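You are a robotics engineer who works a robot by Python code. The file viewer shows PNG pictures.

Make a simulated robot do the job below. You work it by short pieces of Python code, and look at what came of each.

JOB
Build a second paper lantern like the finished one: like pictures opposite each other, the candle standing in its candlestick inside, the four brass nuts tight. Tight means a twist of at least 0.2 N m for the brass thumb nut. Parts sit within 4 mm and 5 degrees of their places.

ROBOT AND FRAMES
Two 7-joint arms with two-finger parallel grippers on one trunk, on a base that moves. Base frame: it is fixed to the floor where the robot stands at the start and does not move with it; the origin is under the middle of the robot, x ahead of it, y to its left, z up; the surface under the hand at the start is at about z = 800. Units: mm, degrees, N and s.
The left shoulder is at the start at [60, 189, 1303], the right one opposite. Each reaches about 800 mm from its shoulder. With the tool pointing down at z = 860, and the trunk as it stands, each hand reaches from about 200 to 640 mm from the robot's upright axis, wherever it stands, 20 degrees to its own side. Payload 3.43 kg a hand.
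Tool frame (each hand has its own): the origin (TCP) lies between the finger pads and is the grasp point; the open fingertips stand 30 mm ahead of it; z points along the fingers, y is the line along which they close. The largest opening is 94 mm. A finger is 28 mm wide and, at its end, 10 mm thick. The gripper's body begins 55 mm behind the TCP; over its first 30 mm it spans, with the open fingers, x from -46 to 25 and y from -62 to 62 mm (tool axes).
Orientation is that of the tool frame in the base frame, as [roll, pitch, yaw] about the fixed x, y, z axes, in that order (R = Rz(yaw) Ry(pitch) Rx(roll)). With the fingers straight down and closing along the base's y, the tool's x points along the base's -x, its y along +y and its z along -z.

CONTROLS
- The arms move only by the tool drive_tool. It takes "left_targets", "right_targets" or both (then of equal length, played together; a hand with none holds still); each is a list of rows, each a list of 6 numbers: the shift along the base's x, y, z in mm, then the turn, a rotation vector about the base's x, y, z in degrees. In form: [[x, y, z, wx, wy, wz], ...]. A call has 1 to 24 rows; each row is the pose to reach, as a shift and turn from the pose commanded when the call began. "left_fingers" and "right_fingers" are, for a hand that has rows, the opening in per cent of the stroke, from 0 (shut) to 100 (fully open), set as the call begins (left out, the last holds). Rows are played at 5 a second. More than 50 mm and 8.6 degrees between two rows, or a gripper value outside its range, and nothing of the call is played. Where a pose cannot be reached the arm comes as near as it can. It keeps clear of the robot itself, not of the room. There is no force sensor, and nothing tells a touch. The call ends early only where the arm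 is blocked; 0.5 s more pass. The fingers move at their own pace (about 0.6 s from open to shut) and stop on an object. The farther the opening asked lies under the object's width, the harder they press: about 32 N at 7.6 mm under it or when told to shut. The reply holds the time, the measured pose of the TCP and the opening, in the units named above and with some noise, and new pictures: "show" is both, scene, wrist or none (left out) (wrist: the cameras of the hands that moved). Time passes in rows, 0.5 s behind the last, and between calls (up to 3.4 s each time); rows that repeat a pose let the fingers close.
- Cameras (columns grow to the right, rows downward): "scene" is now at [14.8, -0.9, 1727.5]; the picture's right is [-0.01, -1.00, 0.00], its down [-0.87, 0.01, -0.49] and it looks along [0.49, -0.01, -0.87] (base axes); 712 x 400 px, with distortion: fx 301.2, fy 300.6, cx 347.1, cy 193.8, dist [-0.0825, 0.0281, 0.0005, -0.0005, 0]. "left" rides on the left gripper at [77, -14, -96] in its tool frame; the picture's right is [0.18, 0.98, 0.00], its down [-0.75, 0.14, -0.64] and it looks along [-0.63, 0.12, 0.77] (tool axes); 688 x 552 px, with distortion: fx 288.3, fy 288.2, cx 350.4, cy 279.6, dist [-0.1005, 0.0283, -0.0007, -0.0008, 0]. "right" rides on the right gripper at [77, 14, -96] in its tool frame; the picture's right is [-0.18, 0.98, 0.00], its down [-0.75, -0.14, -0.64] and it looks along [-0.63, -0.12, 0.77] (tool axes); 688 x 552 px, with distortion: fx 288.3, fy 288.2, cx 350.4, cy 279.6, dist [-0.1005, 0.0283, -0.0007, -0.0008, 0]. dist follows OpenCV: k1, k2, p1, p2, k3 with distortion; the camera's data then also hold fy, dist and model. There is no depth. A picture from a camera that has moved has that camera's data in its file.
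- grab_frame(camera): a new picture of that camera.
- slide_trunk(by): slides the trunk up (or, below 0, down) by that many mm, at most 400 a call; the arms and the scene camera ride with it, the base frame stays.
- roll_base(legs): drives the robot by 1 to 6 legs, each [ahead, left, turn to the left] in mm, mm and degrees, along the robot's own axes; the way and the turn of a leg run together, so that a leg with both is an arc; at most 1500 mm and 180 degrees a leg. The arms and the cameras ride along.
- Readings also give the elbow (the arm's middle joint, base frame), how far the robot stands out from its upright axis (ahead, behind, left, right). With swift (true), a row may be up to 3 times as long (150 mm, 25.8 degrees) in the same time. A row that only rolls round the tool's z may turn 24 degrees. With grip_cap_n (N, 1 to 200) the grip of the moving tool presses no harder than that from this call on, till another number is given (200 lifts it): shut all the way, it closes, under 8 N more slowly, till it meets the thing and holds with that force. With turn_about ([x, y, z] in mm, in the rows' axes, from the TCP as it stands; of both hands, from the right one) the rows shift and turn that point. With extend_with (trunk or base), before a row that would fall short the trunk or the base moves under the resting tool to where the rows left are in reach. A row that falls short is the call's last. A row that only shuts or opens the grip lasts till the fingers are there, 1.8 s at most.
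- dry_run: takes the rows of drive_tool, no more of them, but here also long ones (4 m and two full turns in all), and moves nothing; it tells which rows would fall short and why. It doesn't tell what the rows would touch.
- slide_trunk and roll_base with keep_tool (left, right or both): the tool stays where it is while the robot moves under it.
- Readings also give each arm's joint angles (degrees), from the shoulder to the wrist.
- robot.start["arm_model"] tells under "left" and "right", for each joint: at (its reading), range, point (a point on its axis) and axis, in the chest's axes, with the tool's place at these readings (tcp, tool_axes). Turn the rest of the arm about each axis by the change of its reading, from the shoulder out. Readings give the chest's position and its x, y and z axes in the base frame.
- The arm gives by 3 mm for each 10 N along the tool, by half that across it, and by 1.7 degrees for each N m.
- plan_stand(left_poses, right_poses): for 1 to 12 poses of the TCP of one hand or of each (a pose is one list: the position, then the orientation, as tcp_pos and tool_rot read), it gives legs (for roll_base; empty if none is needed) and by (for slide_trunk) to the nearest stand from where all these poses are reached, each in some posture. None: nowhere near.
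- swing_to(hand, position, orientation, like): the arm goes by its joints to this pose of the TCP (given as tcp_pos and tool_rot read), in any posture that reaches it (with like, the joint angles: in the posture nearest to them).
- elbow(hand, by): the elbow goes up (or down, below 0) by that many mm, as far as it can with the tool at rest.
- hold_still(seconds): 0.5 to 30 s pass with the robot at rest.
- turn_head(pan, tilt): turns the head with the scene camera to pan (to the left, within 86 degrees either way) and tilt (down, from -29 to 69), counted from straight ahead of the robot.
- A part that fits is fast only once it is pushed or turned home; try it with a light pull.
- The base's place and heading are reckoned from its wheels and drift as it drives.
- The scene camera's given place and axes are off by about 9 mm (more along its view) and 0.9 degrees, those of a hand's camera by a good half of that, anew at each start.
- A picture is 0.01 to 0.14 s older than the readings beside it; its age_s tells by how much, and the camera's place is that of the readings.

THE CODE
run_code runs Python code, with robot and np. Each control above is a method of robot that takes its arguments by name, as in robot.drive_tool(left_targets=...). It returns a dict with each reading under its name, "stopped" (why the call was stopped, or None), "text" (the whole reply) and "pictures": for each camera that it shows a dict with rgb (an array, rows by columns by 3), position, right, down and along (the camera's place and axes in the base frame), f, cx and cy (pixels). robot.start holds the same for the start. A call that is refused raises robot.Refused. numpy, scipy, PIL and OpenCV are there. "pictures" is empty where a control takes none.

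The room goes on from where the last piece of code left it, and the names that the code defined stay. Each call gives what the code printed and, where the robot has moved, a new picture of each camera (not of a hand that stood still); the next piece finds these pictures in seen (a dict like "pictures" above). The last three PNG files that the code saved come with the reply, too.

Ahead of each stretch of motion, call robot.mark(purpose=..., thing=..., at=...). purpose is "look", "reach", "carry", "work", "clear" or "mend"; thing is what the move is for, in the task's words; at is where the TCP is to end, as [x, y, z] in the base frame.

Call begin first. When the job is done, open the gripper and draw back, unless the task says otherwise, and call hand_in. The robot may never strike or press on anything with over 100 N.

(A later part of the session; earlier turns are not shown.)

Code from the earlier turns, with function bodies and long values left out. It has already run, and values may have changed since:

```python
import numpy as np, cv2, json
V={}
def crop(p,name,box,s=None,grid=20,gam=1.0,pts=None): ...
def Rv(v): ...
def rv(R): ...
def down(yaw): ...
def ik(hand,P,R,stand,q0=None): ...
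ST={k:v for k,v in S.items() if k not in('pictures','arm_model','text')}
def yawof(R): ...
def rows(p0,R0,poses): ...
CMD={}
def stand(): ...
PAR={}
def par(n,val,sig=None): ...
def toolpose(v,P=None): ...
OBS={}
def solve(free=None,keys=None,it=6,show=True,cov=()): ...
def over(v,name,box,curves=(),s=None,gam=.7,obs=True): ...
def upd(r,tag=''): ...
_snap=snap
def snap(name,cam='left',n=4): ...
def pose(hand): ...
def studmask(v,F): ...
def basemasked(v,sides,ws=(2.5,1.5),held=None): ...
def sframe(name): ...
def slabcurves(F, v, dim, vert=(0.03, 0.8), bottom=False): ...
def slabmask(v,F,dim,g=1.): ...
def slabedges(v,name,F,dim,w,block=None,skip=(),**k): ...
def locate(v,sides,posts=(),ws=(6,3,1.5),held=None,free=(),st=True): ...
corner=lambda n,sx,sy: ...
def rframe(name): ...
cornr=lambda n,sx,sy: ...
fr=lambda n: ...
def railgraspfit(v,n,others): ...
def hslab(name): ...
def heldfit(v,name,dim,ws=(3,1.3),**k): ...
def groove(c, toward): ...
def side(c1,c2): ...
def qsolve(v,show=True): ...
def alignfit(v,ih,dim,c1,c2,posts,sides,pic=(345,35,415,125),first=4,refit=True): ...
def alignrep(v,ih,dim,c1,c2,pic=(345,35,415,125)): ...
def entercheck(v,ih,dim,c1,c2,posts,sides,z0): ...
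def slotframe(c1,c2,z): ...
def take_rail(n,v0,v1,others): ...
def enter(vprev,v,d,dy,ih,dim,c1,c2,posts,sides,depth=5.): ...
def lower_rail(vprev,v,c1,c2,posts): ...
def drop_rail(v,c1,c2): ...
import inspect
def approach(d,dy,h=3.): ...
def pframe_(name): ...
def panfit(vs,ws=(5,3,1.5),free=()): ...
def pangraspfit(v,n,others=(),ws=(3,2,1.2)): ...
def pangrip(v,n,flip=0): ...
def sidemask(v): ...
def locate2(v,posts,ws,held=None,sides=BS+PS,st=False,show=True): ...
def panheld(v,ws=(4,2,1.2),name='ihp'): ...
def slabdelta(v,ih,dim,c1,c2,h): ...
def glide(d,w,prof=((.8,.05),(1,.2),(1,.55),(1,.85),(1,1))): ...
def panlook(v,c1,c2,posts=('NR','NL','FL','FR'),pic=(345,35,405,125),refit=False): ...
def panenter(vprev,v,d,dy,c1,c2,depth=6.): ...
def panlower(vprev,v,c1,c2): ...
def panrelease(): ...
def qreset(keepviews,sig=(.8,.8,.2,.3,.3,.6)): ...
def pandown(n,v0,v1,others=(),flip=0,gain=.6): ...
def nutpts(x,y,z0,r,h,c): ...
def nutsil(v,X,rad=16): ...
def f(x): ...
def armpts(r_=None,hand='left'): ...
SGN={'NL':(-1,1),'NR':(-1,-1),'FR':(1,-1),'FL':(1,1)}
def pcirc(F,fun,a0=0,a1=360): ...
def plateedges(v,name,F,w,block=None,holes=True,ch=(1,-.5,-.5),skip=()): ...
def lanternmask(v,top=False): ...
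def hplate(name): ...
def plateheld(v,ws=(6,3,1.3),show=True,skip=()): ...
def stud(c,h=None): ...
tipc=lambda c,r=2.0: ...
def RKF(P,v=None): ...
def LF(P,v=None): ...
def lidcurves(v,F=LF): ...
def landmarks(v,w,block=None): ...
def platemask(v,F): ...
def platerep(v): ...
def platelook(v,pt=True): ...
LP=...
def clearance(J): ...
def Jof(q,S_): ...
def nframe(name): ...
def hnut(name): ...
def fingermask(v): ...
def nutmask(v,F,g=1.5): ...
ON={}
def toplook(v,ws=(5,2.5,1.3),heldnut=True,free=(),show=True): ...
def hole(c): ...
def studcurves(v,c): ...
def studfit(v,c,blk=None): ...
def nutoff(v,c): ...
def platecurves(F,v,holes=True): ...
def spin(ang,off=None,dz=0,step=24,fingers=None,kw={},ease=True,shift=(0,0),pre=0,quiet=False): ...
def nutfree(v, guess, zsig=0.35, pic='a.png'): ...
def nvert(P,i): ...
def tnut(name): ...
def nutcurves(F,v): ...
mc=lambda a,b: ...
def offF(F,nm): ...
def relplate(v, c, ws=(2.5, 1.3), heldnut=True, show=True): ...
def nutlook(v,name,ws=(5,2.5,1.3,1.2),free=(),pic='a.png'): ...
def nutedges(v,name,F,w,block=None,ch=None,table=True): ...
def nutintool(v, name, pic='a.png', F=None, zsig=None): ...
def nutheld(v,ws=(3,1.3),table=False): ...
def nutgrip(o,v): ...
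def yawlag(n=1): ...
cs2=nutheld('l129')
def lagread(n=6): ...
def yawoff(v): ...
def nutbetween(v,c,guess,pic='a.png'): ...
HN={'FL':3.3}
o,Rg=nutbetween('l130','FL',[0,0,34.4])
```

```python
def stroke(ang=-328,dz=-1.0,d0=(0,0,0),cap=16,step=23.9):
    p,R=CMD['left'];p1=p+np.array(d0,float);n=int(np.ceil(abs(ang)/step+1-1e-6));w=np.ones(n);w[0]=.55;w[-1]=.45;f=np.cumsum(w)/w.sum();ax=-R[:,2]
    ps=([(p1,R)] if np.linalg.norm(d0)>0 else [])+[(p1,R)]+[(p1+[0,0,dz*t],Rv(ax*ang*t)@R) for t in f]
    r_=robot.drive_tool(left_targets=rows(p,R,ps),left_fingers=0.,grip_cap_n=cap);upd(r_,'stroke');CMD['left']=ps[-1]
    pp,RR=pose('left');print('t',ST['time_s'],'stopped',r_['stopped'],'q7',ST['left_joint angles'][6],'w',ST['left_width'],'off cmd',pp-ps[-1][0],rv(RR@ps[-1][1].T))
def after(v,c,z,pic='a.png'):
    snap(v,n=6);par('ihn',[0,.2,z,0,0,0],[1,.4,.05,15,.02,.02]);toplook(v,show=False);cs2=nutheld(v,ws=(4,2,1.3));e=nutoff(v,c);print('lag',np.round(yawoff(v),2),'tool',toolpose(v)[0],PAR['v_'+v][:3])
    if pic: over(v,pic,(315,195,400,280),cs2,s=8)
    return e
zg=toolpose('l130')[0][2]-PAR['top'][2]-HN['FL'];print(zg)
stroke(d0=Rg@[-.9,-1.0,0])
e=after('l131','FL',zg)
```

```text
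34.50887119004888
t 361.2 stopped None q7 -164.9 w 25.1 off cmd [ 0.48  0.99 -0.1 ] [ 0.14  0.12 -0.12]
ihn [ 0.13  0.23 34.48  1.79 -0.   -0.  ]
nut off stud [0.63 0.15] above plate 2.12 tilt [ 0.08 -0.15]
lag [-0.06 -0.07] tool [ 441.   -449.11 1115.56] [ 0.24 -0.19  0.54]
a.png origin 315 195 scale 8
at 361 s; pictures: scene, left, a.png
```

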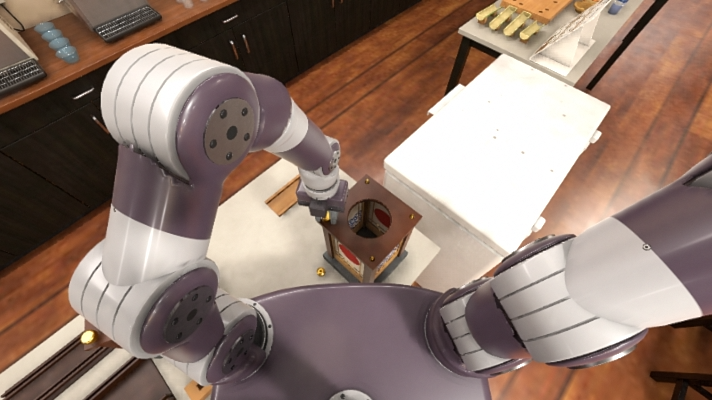

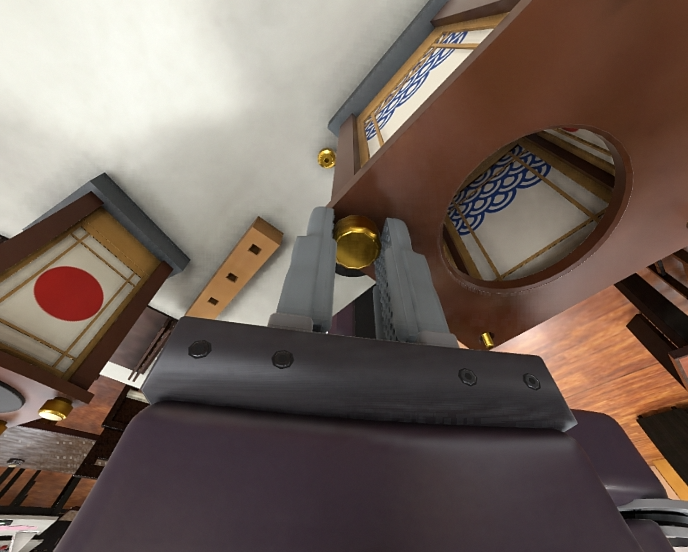

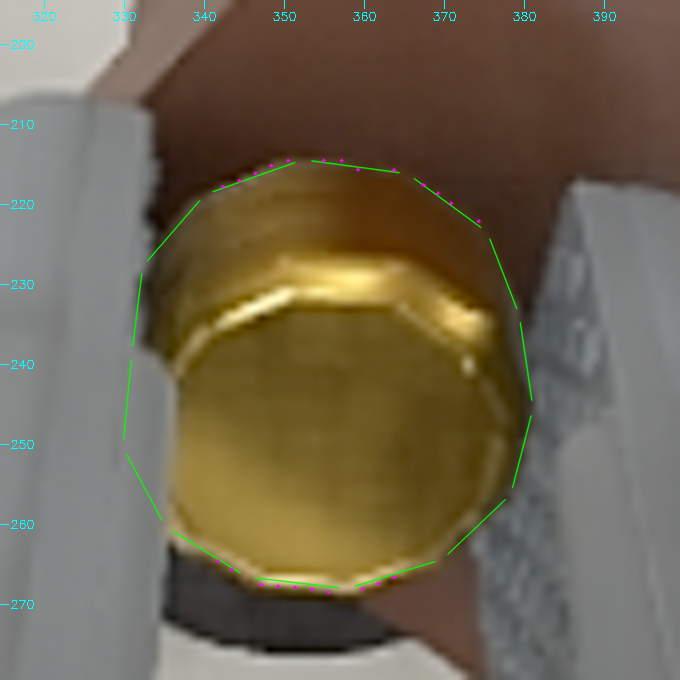

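```python
HN['FL']=2.15
def cycle(c,v0,v1,ang=328,cap=16,dz=-1.15,back=None):
    spin(back or ang,fingers=50,pre=1,quiet=True)
    o,Rg=nutbetween(v0,c,[0,0,34.5],pic=None)
    p,R=toolpose(v0);zg=p[2]-PAR['top'][2]-HN[c];o=o+(zg-o[2])*np.array([-.6,.11,1]);print('in tool',o)
    d0=Rg@[.6*o[0],.6*(o[1]-.2),0] if np.hypot(o[0],o[1]-.2)>1.2 else np.zeros(3)
    if abs(zg-34.5)>1.2: d0=d0+[0,0,34.5-zg];zg=34.5
    stroke(-ang,dz,d0,cap);return after(v1,c,zg)
e=cycle('FL','l132','l133')
```

```text
l132 nut [ 440.75 -449.77 1082.02   96.8 ] in tool [ 0.73 -0.18 34.24] flat off 6.6
in tool [ 0.18 -0.08 35.15]
t 369.8 stopped None q7 -164.5 w 24.8 off cmd [0.01 1.25 1.04] [ 0.27  0.01 -0.25]
ihn [-0.17  0.19 35.12  2.88 -0.   -0.  ]
nut off stud [0.41 0.21] above plate 0.84 tilt [-0.04 -0.26]
lag [-0.25 -0.2 ] tool [ 440.84 -449.4  1114.93] [ 0.74 -0.76  0.1 ]
a.png origin 315 195 scale 8
at 370 s; pictures: scene, a.png
```

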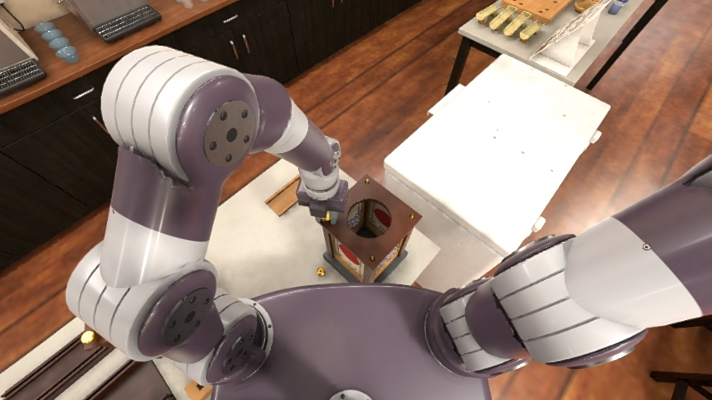

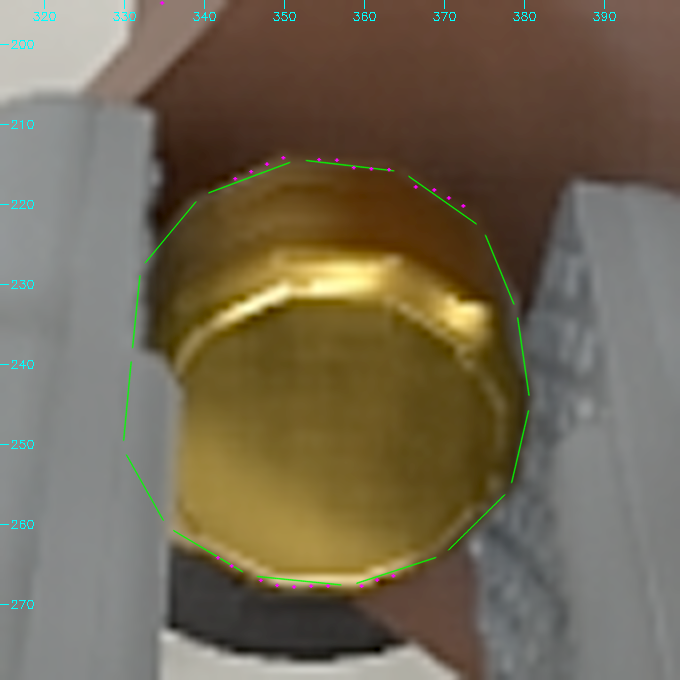

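```python
HN['FL']=0.9
e=cycle('FL','l134','l135',dz=-.9)
```

```text
l134 nut [ 440.31 -449.31 1080.98   97.89] in tool [ 0.91 -0.83 34.15] flat off 7.6
in tool [ 0.24 -0.71 35.27]
t 378.3 stopped None q7 -164.3 w 25.3 off cmd [-0.44  1.74  1.02] [ 0.09 -0.02 -0.06]
ihn [-0.71 -0.05 35.24  1.17 -0.   -0.  ]
nut off stud [0.39 0.62] above plate 0.29 tilt [-0.1  -0.12]
lag [-0.02  0.03] tool [ 440.86 -449.48 1114.5 ] [ 0.63 -1.49  0.36]
a.png origin 315 195 scale 8
at 378 s; pictures: scene, a.png
```

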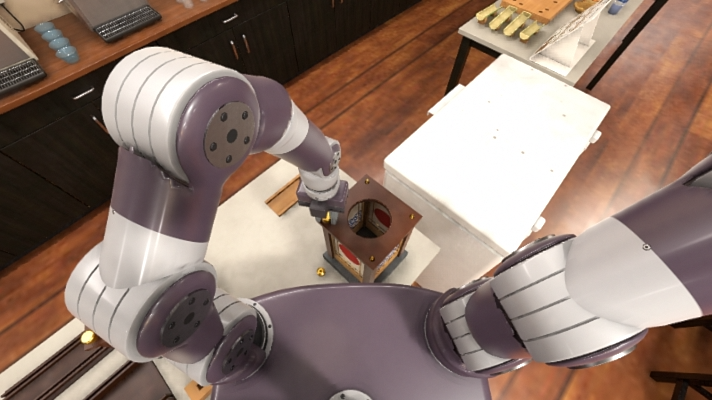

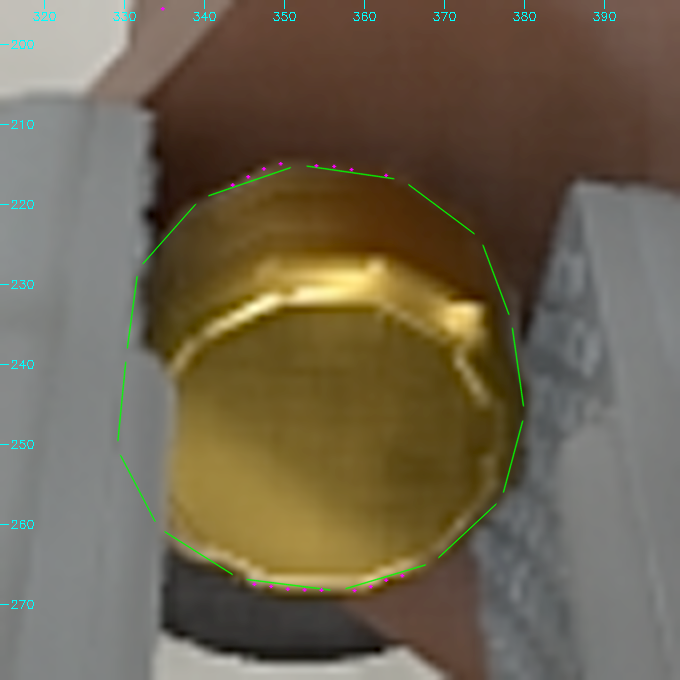

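```python
HN['FL']=0.1
e=cycle('FL','l136','l137',ang=135,dz=-.2)
```

```text
l136 nut [ 440.2  -448.34 1079.98 -107.52] in tool [ 0.91  1.3  34.16] flat off -4.8
in tool [ 0.37  1.4  35.06]
t 383.8 stopped None q7 -164.3 w 25.1 off cmd [-0.25  1.07  0.28] [0.17 0.02 0.08]
ihn [-0.89 -0.15 35.04 -0.24 -0.   -0.  ]
nut off stud [0.32 1.2 ] above plate -0.76 tilt [-0.05 -0.18]
lag [0.1  0.12] tool [ 440.84 -449.14 1113.24] [ 0.38 -0.89 -0.3 ]
a.png origin 315 195 scale 8
at 384 s; pictures: scene, a.png
```

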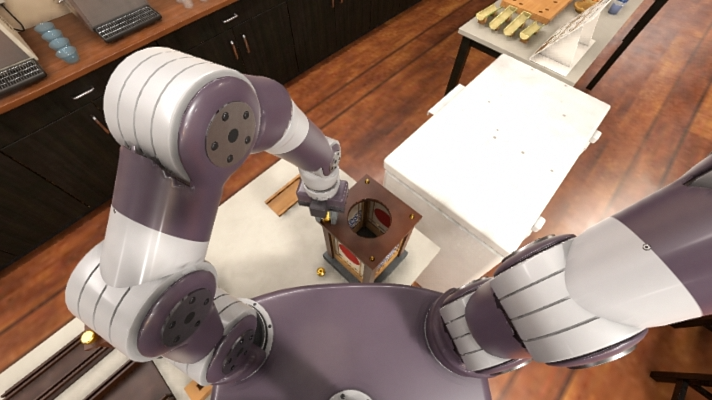

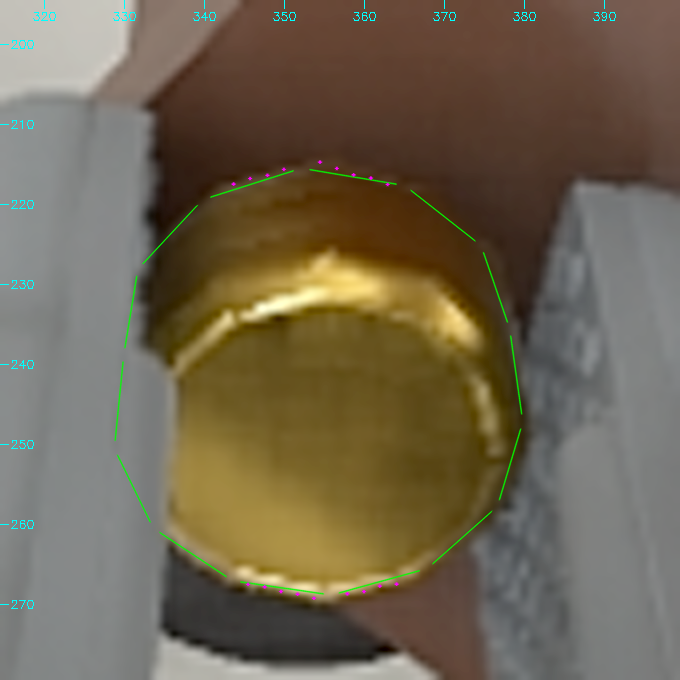

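```python
spin(105,fingers=50,pre=1)
HN['FL']=0.
o,Rg=nutbetween('l138','FL',[0,0,34.5])
for v,f_ in(('l136','b.png'),('l138','c.png')): crop(V[v],f_,(320,205,390,280),12,gam=.7,grid=10)
```

```text
t 386.2 stopped None q7 -59.0 w 47.2 off cmd [-0.8   0.38  0.19] [-0.12 -0.12 -0.  ]
l138 nut [ 439.86 -448.49 1079.07 -123.14] in tool [ 1.41 -1.16 33.01] flat off 9.8
a.png origin 315 195 scale 8
b.png origin 320 205 scale 12
c.png origin 320 205 scale 12
at 386 s; pictures: scene, left, a.png, b.png, c.png
```

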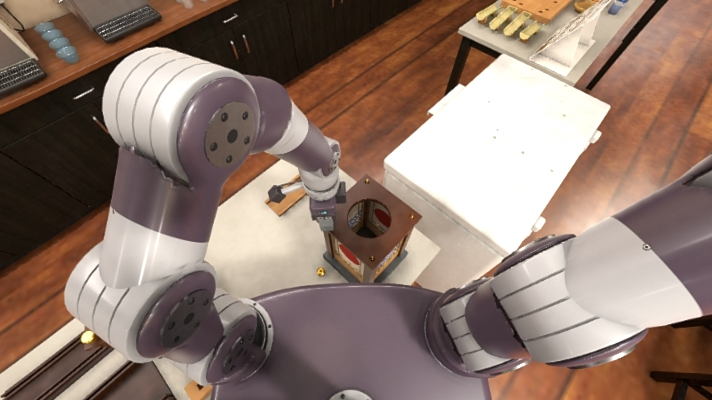

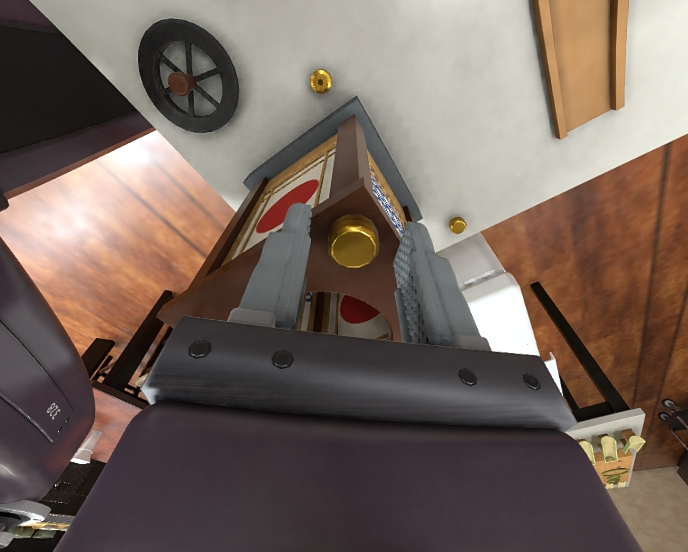

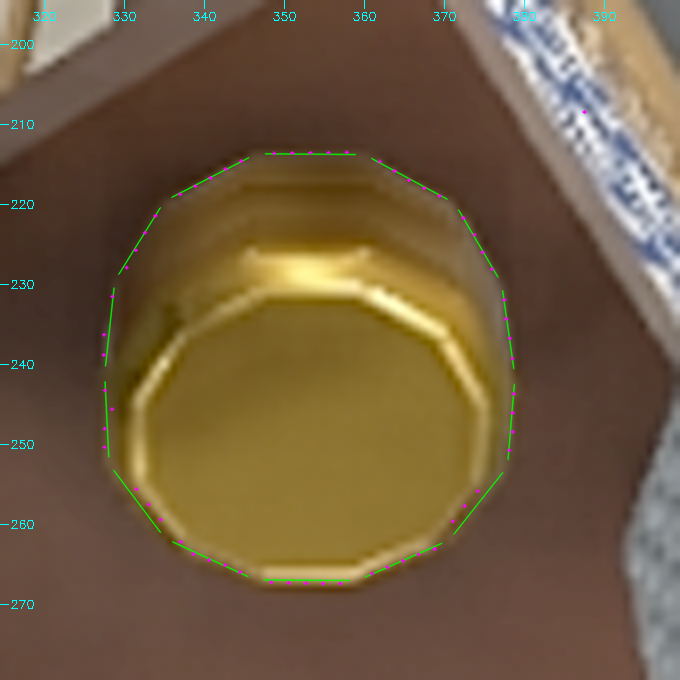

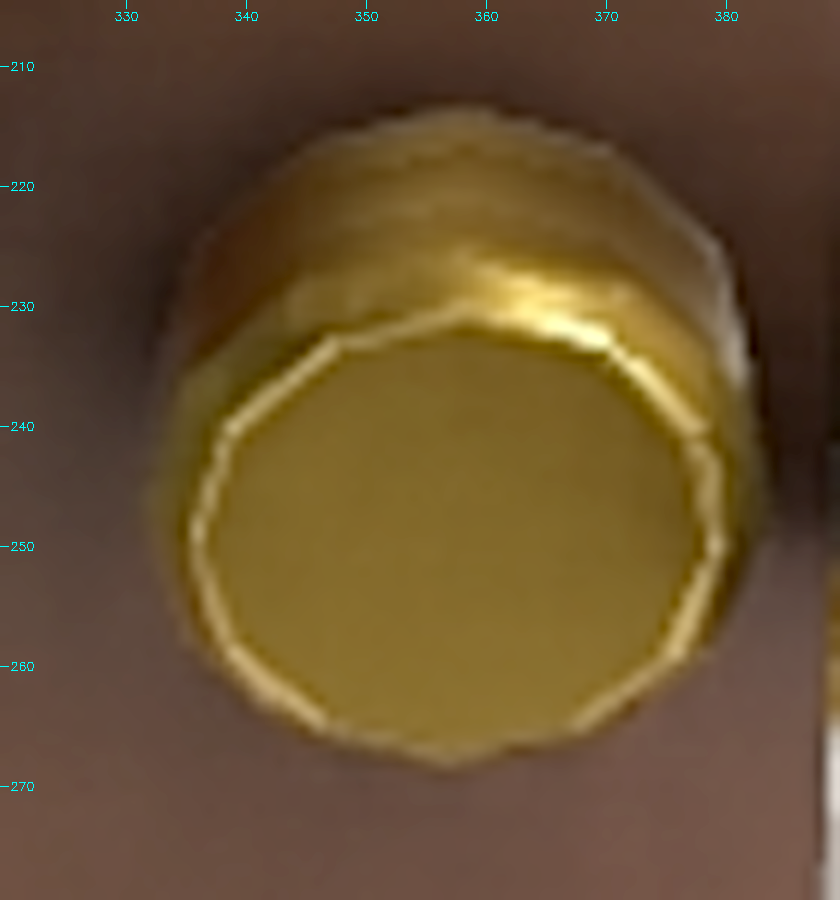

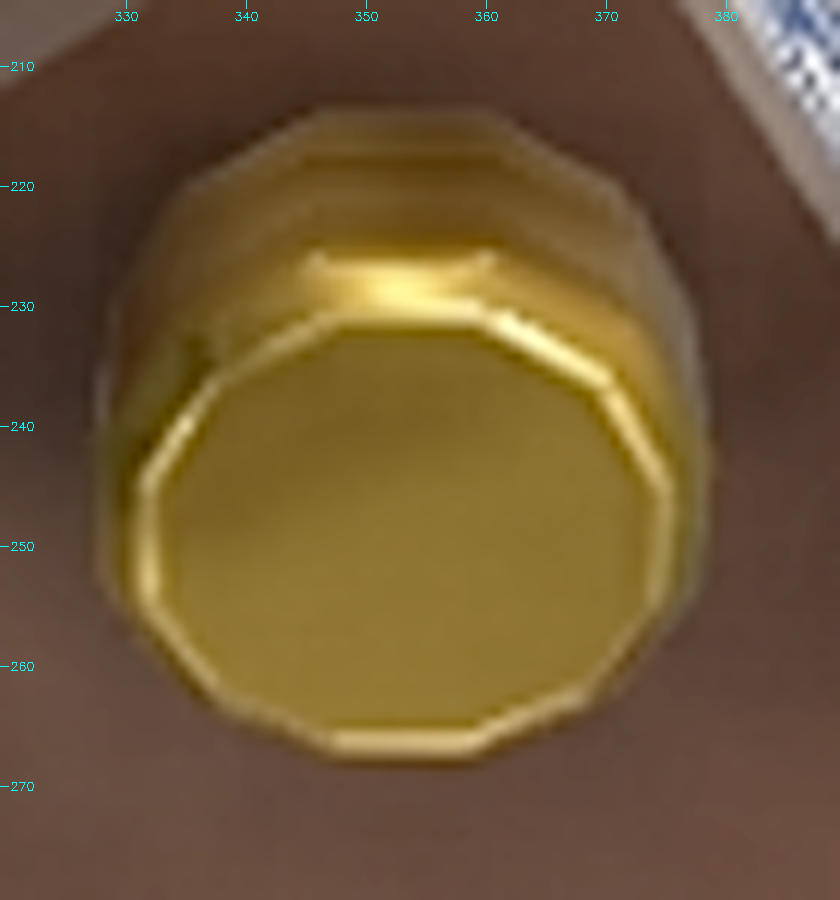

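```python
import inspect
print(ST['left_joint angles'],CMD['left'][0],yawof(CMD['left'][1]),HN)
stroke(-105,-0.1,(0,0,0),cap=20)
e=after('l139','FL',34.0)
print([np.round(rv(pose('left')[1]@CMD['left'][1].T),2)])
ls=[]
for i in range(8):
    r=robot.grab_frame(camera='left')
print(r.keys())
```

```text
[-28.6, 6.6, 31.4, 114.4, -0.2, 27.4, -59.0] [ 441.1  -450.4  1113.02] -133.00000000000003 {'FL': 0.0}
t 388.8 stopped None q7 -163.9 w 25.5 off cmd [0.13 1.56 1.14] [-0.02 -0.17  0.31]
ihn [-0.85  0.04 33.99  6.08 -0.   -0.  ]
nut off stud [2.11 1.59] above plate 0.74 tilt [-0.21 -0.04]
lag [0.4  0.51] tool [ 442.68 -448.54 1113.7 ] [ 2.18 -0.54 -0.51]
a.png origin 315 195 scale 8
[array([-0.02, -0.17,  0.31])]
dict_keys(['stopped', 'text', 'taken', 'pictures'])
at 389 s; pictures: scene, left, a.png
```

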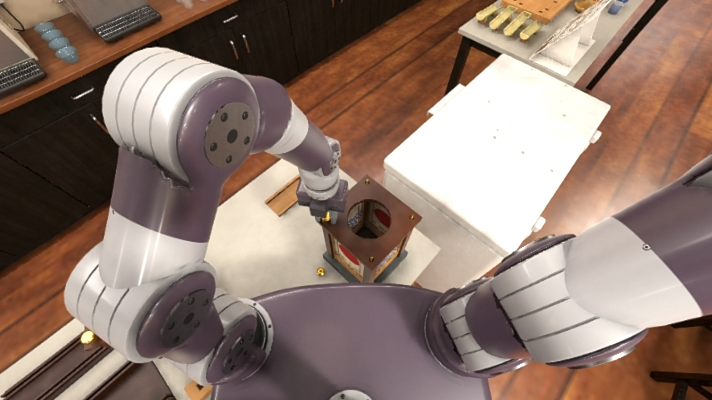

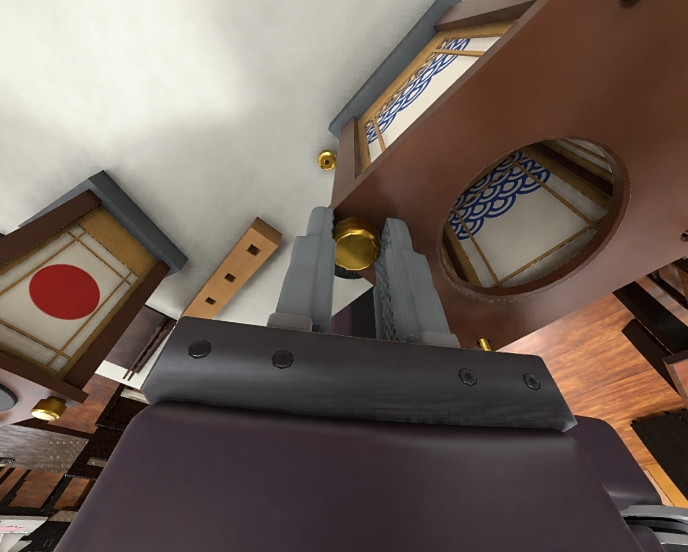

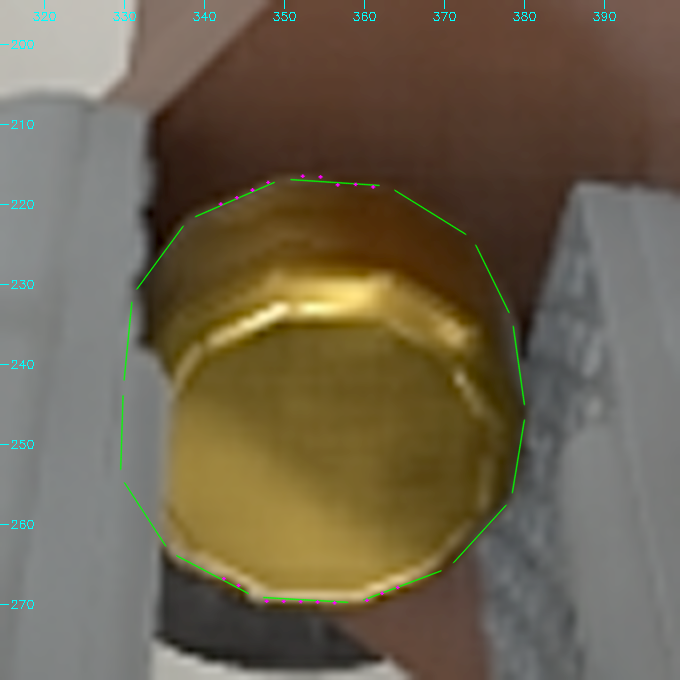

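```python
o,R=hnut('ihn')(PAR,'l139');print(np.degrees(np.arctan2(R[1,0],R[0,0]))%30, yawof(toolpose('l139')[1]), PAR['fn'])
print(r['text'][:1500])
```

```text
8.586643357814125 122.5067724667621 [ 439.86 -448.49 1079.07 -123.14]
taken
at 389 s; pictures: none, as the robot has not moved
```

```python
print(PAR['nd'])
snap('l140',n=12)
crop('l140','a.png',(325,208,390,275),s=12) if False else None
from PIL import Image
for nm,f in(('l138','a.png'),('l140','b.png')):
    im=V[nm]['rgb'][208:278,322:392].astype(float)
    im=(np.clip(im/255,0,1)**.7*255).astype(np.uint8)
    Image.fromarray(im).resize((840,840),Image.BICUBIC).save(f)
```

```text
[12.8  13.15  2.25]
at 389 s; pictures: a.png, b.png
```

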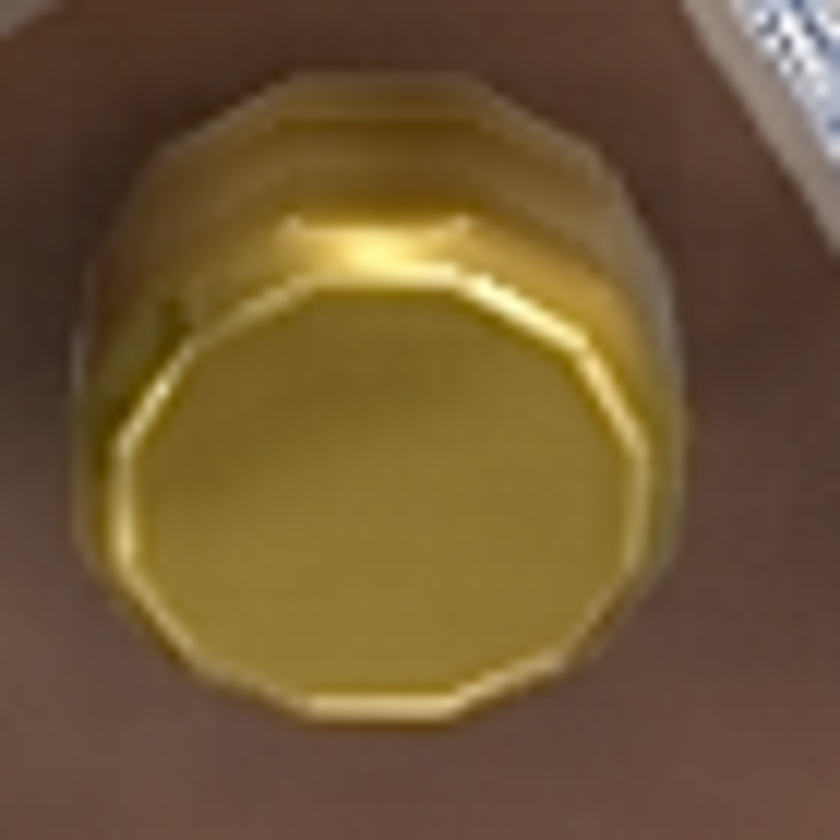

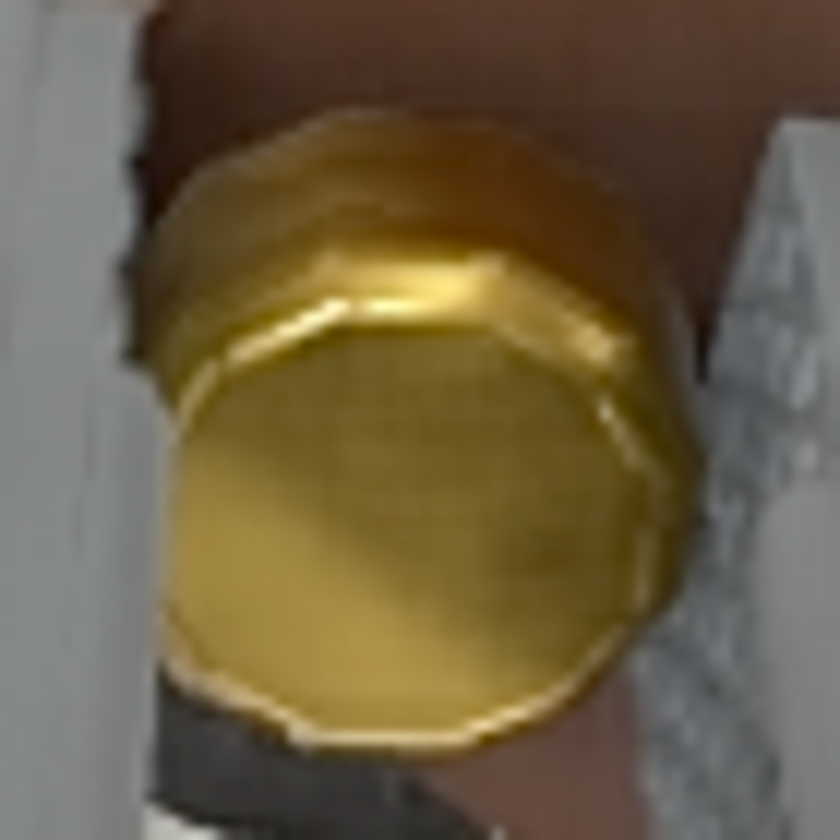

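```python
spin(75,fingers=50,pre=1)
print('open lag',rv(pose('left')[1]@CMD['left'][1].T))
o,Rg=nutbetween('l141','FL',[0,0,34.5],pic='b.png')
print('nut yaw mod30',PAR['fn'][3]%30,'lag',yawoff('l141'))
```

```text
t 391.1 stopped None q7 -88.9 w 47.2 off cmd [-0.75  1.25  0.94] [-0.01 -0.14  0.06]
open lag [-0.01 -0.14  0.06]
l141 nut [ 441.36 -449.26 1079.47 -170.59] in tool [ 0.83 -0.7  34.71] flat off -7.8
b.png origin 315 195 scale 8
nut yaw mod30 9.405881124829818 lag (np.float64(0.11905696467990326), np.float64(0.17847240837482056))
at 391 s; pictures: scene, left, b.png
```

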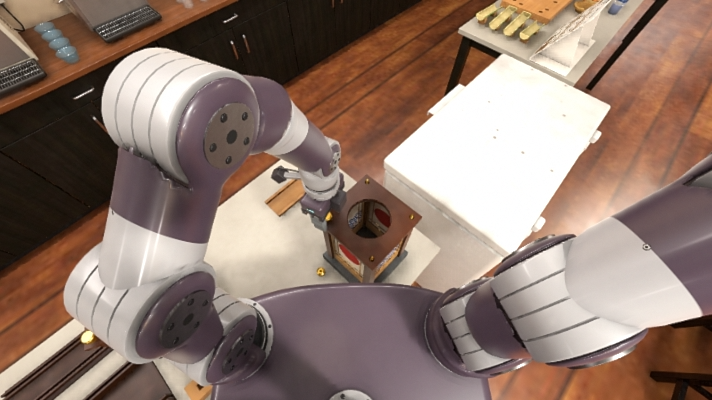

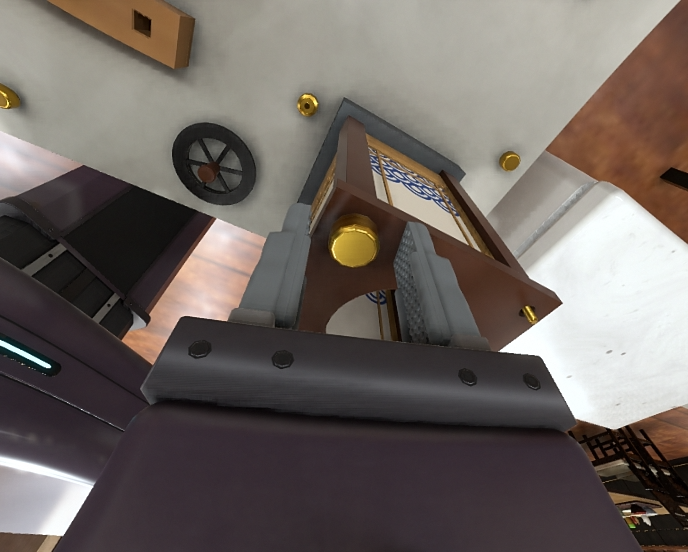

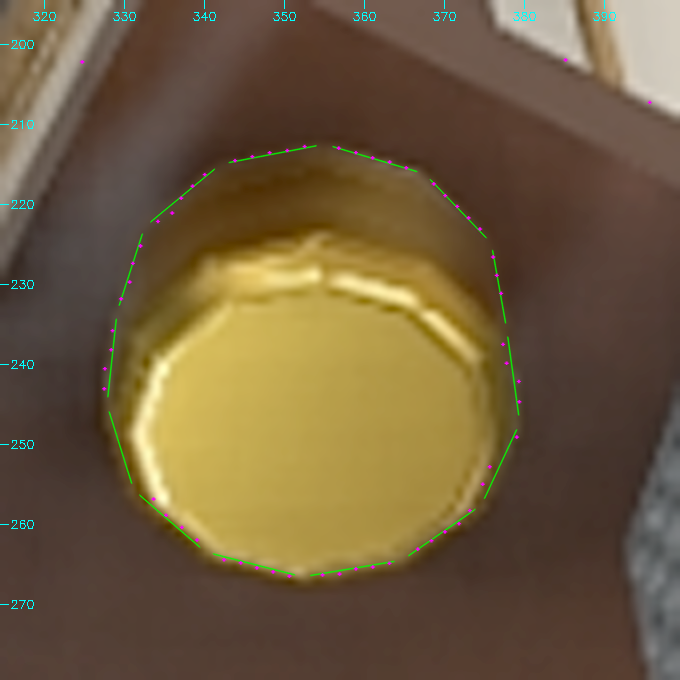

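```python
stroke(-75,0,(0,0,0),cap=20)
e=after('l142','FL',34.3,pic=None)
print(np.round(rv(pose('left')[1]@CMD['left'][1].T),2))
o,R=hnut('ihn')(PAR,'l142');print('yaw',np.degrees(np.arctan2(R[1,0],R[0,0]))%30)
def big(nm,f):
    im=V[nm]['rgb'][208:278,322:392].astype(float);im=(np.clip(im/255,0,1)**.7*255).astype(np.uint8);Image.fromarray(im).resize((700,700),Image.BICUBIC).save(f)
big('l141','a.png');big('l142','b.png')
```

```text
t 393.7 stopped None q7 -164.0 w 25.3 off cmd [-0.77  0.86  0.49] [ 0.27 -0.07  0.18]
ihn [-1.01 -0.02 34.27  2.85 -0.   -0.  ]
nut off stud [ 1.68 -0.38] above plate -0.01 tilt [-0.12 -0.36]
lag [0.19 0.34] tool [ 442.33 -450.86 1113.22] [ 2.43 -2.05 -0.13]
[ 0.27 -0.07  0.18]
yaw 5.1864074095753665
at 394 s; pictures: scene, left, a.png, b.png
```

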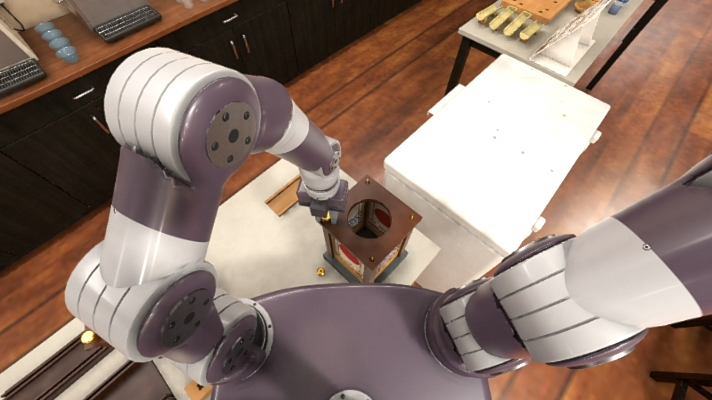

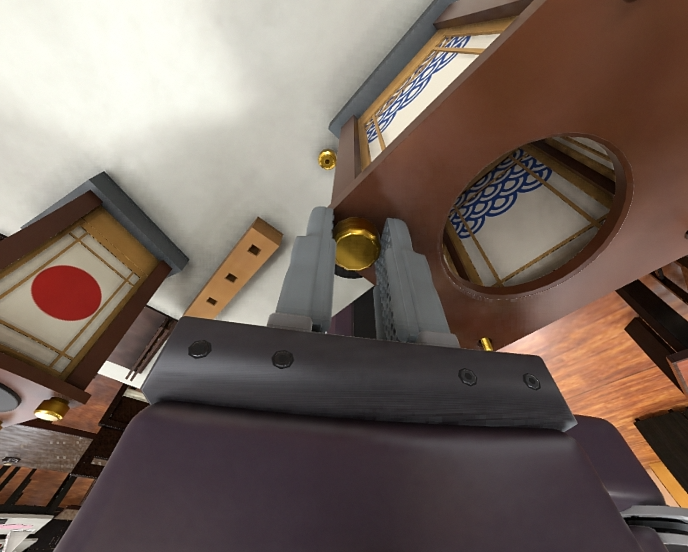

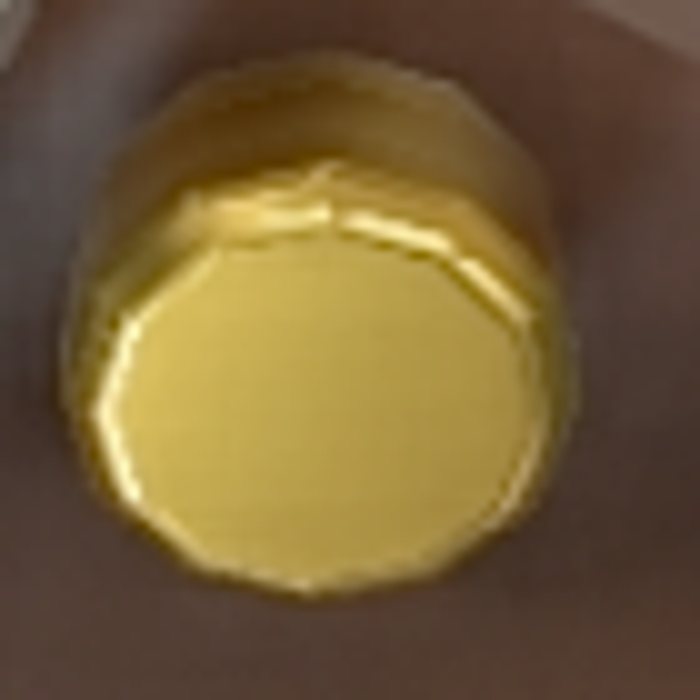

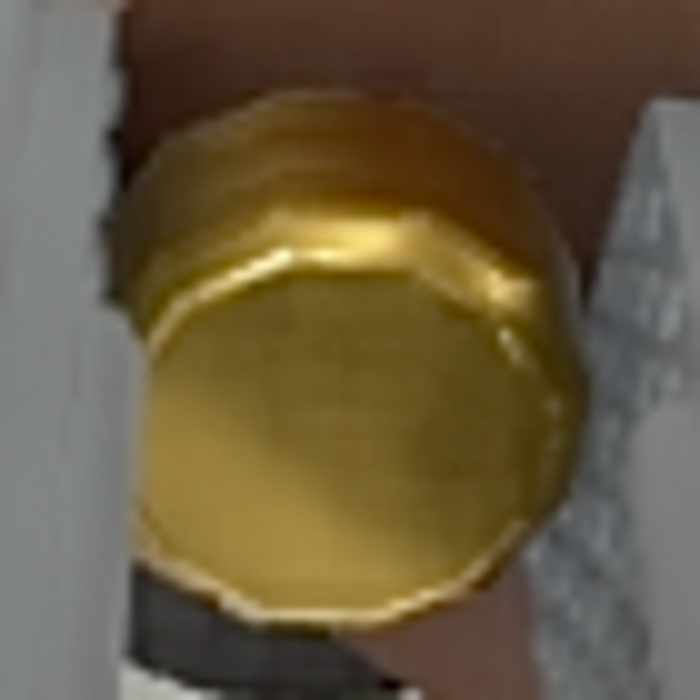

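```python
spin(45,fingers=40,pre=1)
o,Rg=nutbetween('l143','FL',[0,0,34.5],pic=None);print('nut yaw mod30',PAR['fn'][3]%30)
stroke(-45,0,(0,0,0),cap=200,step=16)
e=after('l144','FL',34.3,pic=None)
print(np.round(rv(pose('left')[1]@CMD['left'][1].T),2))
o,R=hnut('ihn')(PAR,'l144');print('yaw',np.degrees(np.arctan2(R[1,0],R[0,0]))%30)
big('l144','b.png')
```

```text
t 395.2 stopped None q7 -119.6 w 37.4 off cmd [-1.7  1.9 -0.4] [0.09 0.17 0.17]
l143 nut [ 441.29 -449.37 1078.54  157.85] in tool [ 0.7  -0.83 34.6 ] flat off -9.4
nut yaw mod30 7.852995603182876
t 397.6 stopped None q7 -164.3 w 25.1 off cmd [-0.86  0.83  0.52] [0.1  0.05 0.3 ]
ihn [-0.21 -0.35 34.28 -2.97 -0.   -0.  ]
nut off stud [ 1.59 -0.13] above plate 0.19 tilt [-0.02 -0.17]
lag [0.33 0.45] tool [ 441.61 -450.   1113.44] [ 1.96 -1.03 -0.21]
[0.1  0.05 0.3 ]
yaw 29.475655092058275
at 398 s; pictures: scene, b.png
```

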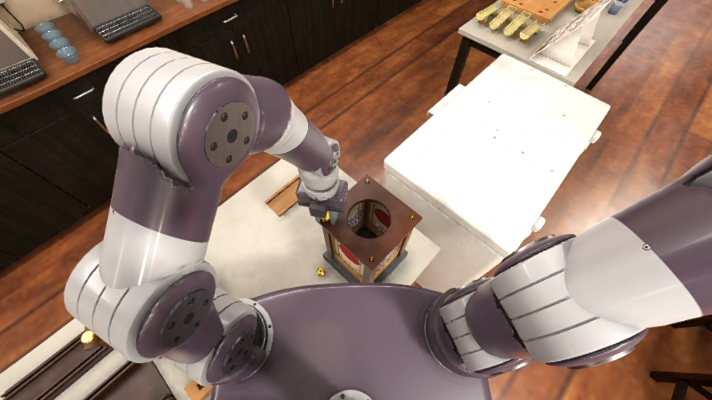

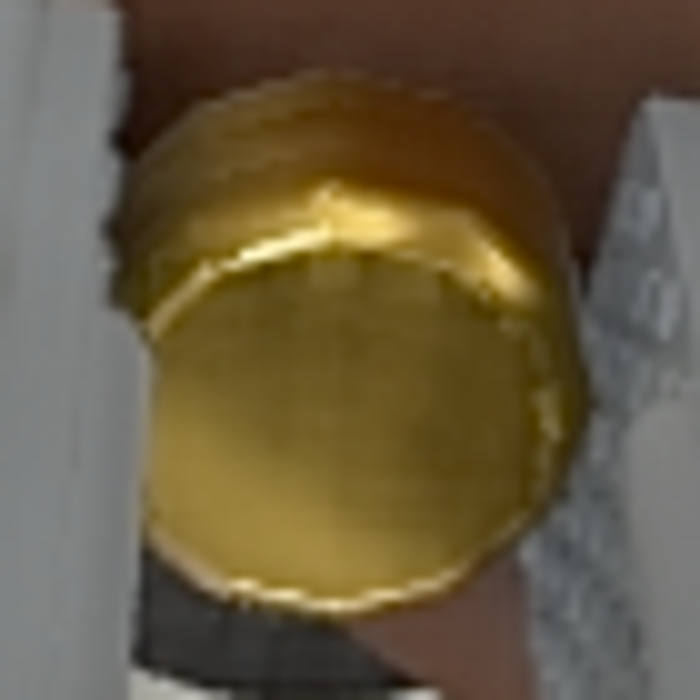

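```python
spin(45,fingers=40,pre=1)
o,Rg=nutbetween('l145','FL',[0,0,34.5],pic=None);print('nut yaw mod30',PAR['fn'][3]%30)
stroke(-45,0,(0,0,0),cap=200,step=16)
e=after('l146','FL',34.3,pic=None)
print(np.round(rv(pose('left')[1]@CMD['left'][1].T),2))
o,R=hnut('ihn')(PAR,'l146');print('yaw',np.degrees(np.arctan2(R[1,0],R[0,0]))%30)
big('l145','a.png');big('l146','b.png')
```

```text
t 399.0 stopped None q7 -119.6 w 38.4 off cmd [-1.29  1.    0.28] [0.14 0.11 0.05]
l145 nut [ 441.31 -449.27 1078.75  179.07] in tool [ 0.14 -1.18 34.7 ] flat off 11.9
nut yaw mod30 29.069314041081185
t 401.1 stopped None q7 -164.3 w 24.9 off cmd [-0.43  1.32  0.94] [0.24 0.1  0.25]
ihn [-0.23 -0.41 34.29 -2.65 -0.   -0.  ]
nut off stud [1.63 0.04] above plate 0.38 tilt [ 0.04 -0.29]
lag [0.3  0.41] tool [ 441.64 -449.95 1113.63] [ 1.54 -1.5  -0.45]
[0.24 0.1  0.25]
yaw 29.75651605442323
at 401 s; pictures: scene, a.png, b.png
```

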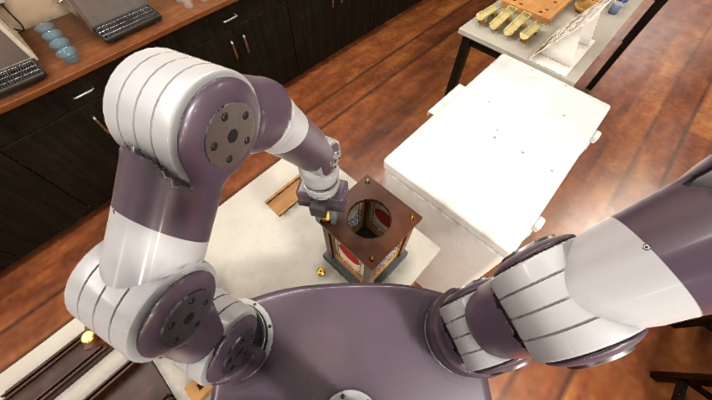

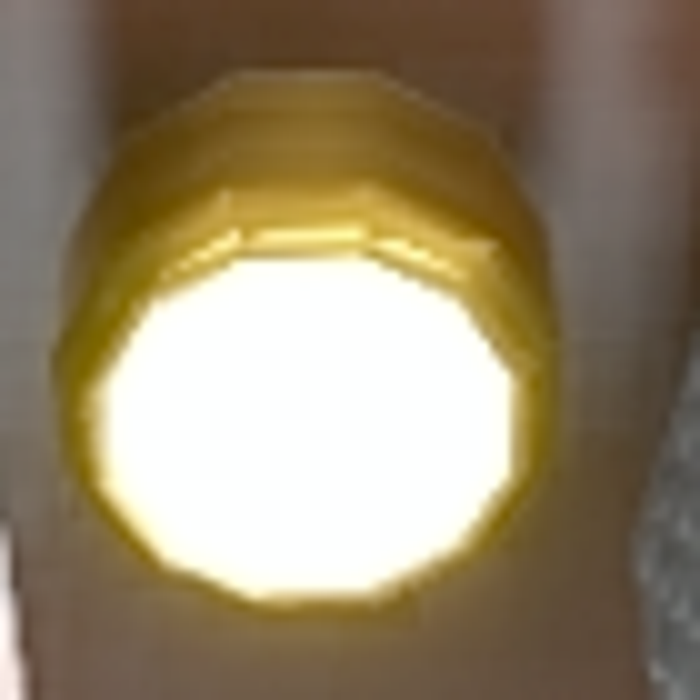

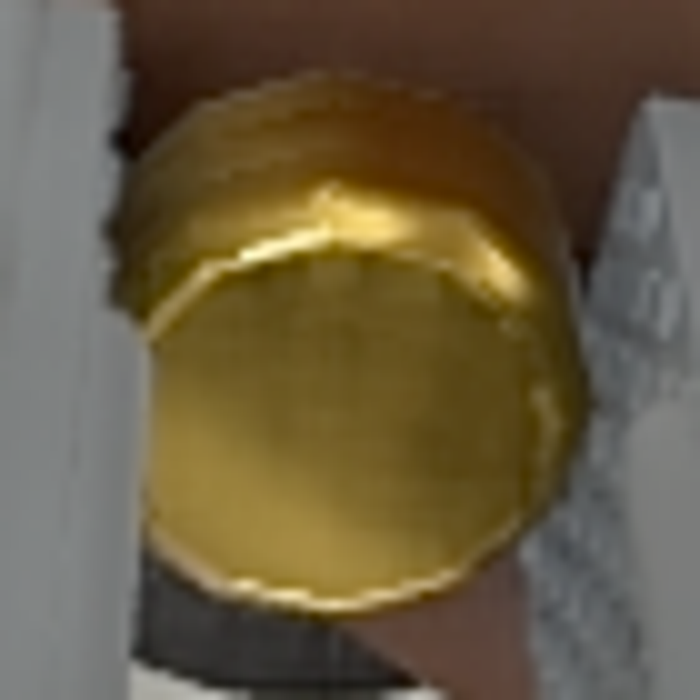

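```python
print(stand(),ST['left_joint angles'],PAR['nC'],PAR['nA'],[ (k,PAR[k]) for k in PAR if k[:1]=='s' and len(k)==3])
ON['FL']='nFL';par('nFL',[441.3,-449.3,1079.0,29.3],[1,1,.3,3])
```

```text
(np.float64(179.87231312795012), np.float64(-256.4918048302226), np.float64(-45.128471972991576)) [-28.5, 6.6, 31.5, 114.0, 0.2, 28.1, -164.3] [ 503.12 -667.54  -61.26] [273.67 -40.19  -8.67] [('sdm', array([ 65.2,   2.9, 231.4])), ('sNL', array([ 300.67, -448.43])), ('sNR', array([ 300.54, -588.56])), ('sFR', array([ 440.67, -588.69])), ('sFL', array([ 440.2, -449.4]))]
at 401 s; pictures: none, as the robot has not moved
```

```python
LPF=LP.copy()
def boxpts(c,h,z0,z1,d=12):
    g=np.linspace(-h,h,int(2*h/d)+2);zs=np.linspace(z0,z1,int((z1-z0)/d)+2);out=[]
    for z in zs:
        for a in g: out+=[(a,h,z),(a,-h,z),(h,a,z),(-h,a,z)]
    out+=[(a,b,z1) for a in g for b in g]
    return np.array(out)+[c[0],c[1],0]
LM=np.r_[boxpts((370.3,-519.1),92,800,835),boxpts((370.5,-519),81,835,1067),boxpts((370.7,-518.6),88,1067,1079)]
for c in SGN: LM=np.r_[LM,boxpts(PAR['s'+c],11,1079,1098,8)]
def armclear(J,X=None):
    X=LM if X is None else X;out=[]
    for a,b,r in((1,2,60),(2,3,55),(3,4,52),(4,5,35),(5,6,42)):
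        d=J[b]-J[a];t=np.clip((X-J[a])@d/(d@d),0,1);out.append(np.linalg.norm(X-J[a]-t[:,None]*d,axis=1).min()-r)
    return np.round(out)
HB={'fing':([-14,-45,-55],[14,45,30]),'body':([-46,-62,-90],[25,62,-55]),'back':([-50,-55,-200],[50,55,-90]),'cam':([40,-55,-135],[110,30,-75])}
def handclear(p,R,X=None):
    X=LM if X is None else X;Y=(X-p)@R
    return {k:round(float(np.linalg.norm(np.maximum(np.maximum(np.array(a)-Y,Y-np.array(b)),0),axis=1).min())) for k,(a,b) in HB.items()}
print(np.round(armpts()),ST['chest position'])
S=(180,-256.5,-45.1)
q0=np.array(ST['left_joint angles']);q0[6]=100
for cz in (1279,1240):
  for yw in (30,60,90,-30):
    P=[503,-667.5,834];e,q=ik('left',P,down(yw),S+(cz,),q0);J=Jof(q,S+(cz,))
    print(cz,yw,e,q,armclear(J),handclear(np.array(P),down(yw)))
print(np.round(J))
```

```text
[[ 354. -160. 1181.]
 [ 354. -160. 1281.]
 [ 359. -177. 1438.]
 [ 394. -297. 1542.]
 [ 415. -365. 1482.]
 [ 439. -448. 1319.]
 [ 439. -448. 1249.]
 [ 439. -448. 1114.]] [232.7, -205.0, 1280.0]
1279 30 0.0 [-29.  96.   2.  38.   0.  44. 104.] [148.  54.  27.  -5.  37.] {'fing': 24, 'body': 22, 'back': 29, 'cam': 62}
1279 60 0.0 [-29.  96.   2.  38.   0.  44. 134.] [148.  54.  27.  -5.  37.] {'fing': 23, 'body': 16, 'back': 23, 'cam': 87}
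1279 90 0.0 [-29.  96.   2.  38.   0.  44. 164.] [148.  54.  27.  -5.  37.] {'fing': 42, 'body': 21, 'back': 17, 'cam': 110}
1279 -30 0.0 [-29.  96.   2.  38.   0.  44.  44.] [148.  54.  27.  -5.  37.] {'fing': 49, 'body': 53, 'back': 28, 'cam': 0}
1240 30 0.0 [-29.  85.   7.  46.   0.  43. 104.] [141.  62.  30.  -4.  36.] {'fing': 24, 'body': 22, 'back': 29, 'cam': 62}
1240 60 0.0 [-29.  85.   7.  46.   0.  43. 134.] [141.  62.  30.  -4.  36.] {'fing': 23, 'body': 16, 'back': 23, 'cam': 87}
1240 90 0.0 [-29.  85.   7.  46.   0.  43. 164.] [141.  62.  30.  -4.  36.] {'fing': 42, 'body': 21, 'back': 17, 'cam': 110}
1240 -30 0.0 [-29.  85.   7.  46.   0.  43.  44.] [141.  62.  30.  -4.  36.] {'fing': 49, 'body': 53, 'back': 28, 'cam': 0}
[[ 355. -165. 1140.]
 [ 355. -165. 1241.]
 [ 398. -317. 1254.]
 [ 441. -468. 1214.]
 [ 464. -549. 1173.]
 [ 498. -667. 1037.]
 [ 498. -666.  967.]
 [ 497. -664.  832.]]
at 401 s; pictures: none, as the robot has not moved
```

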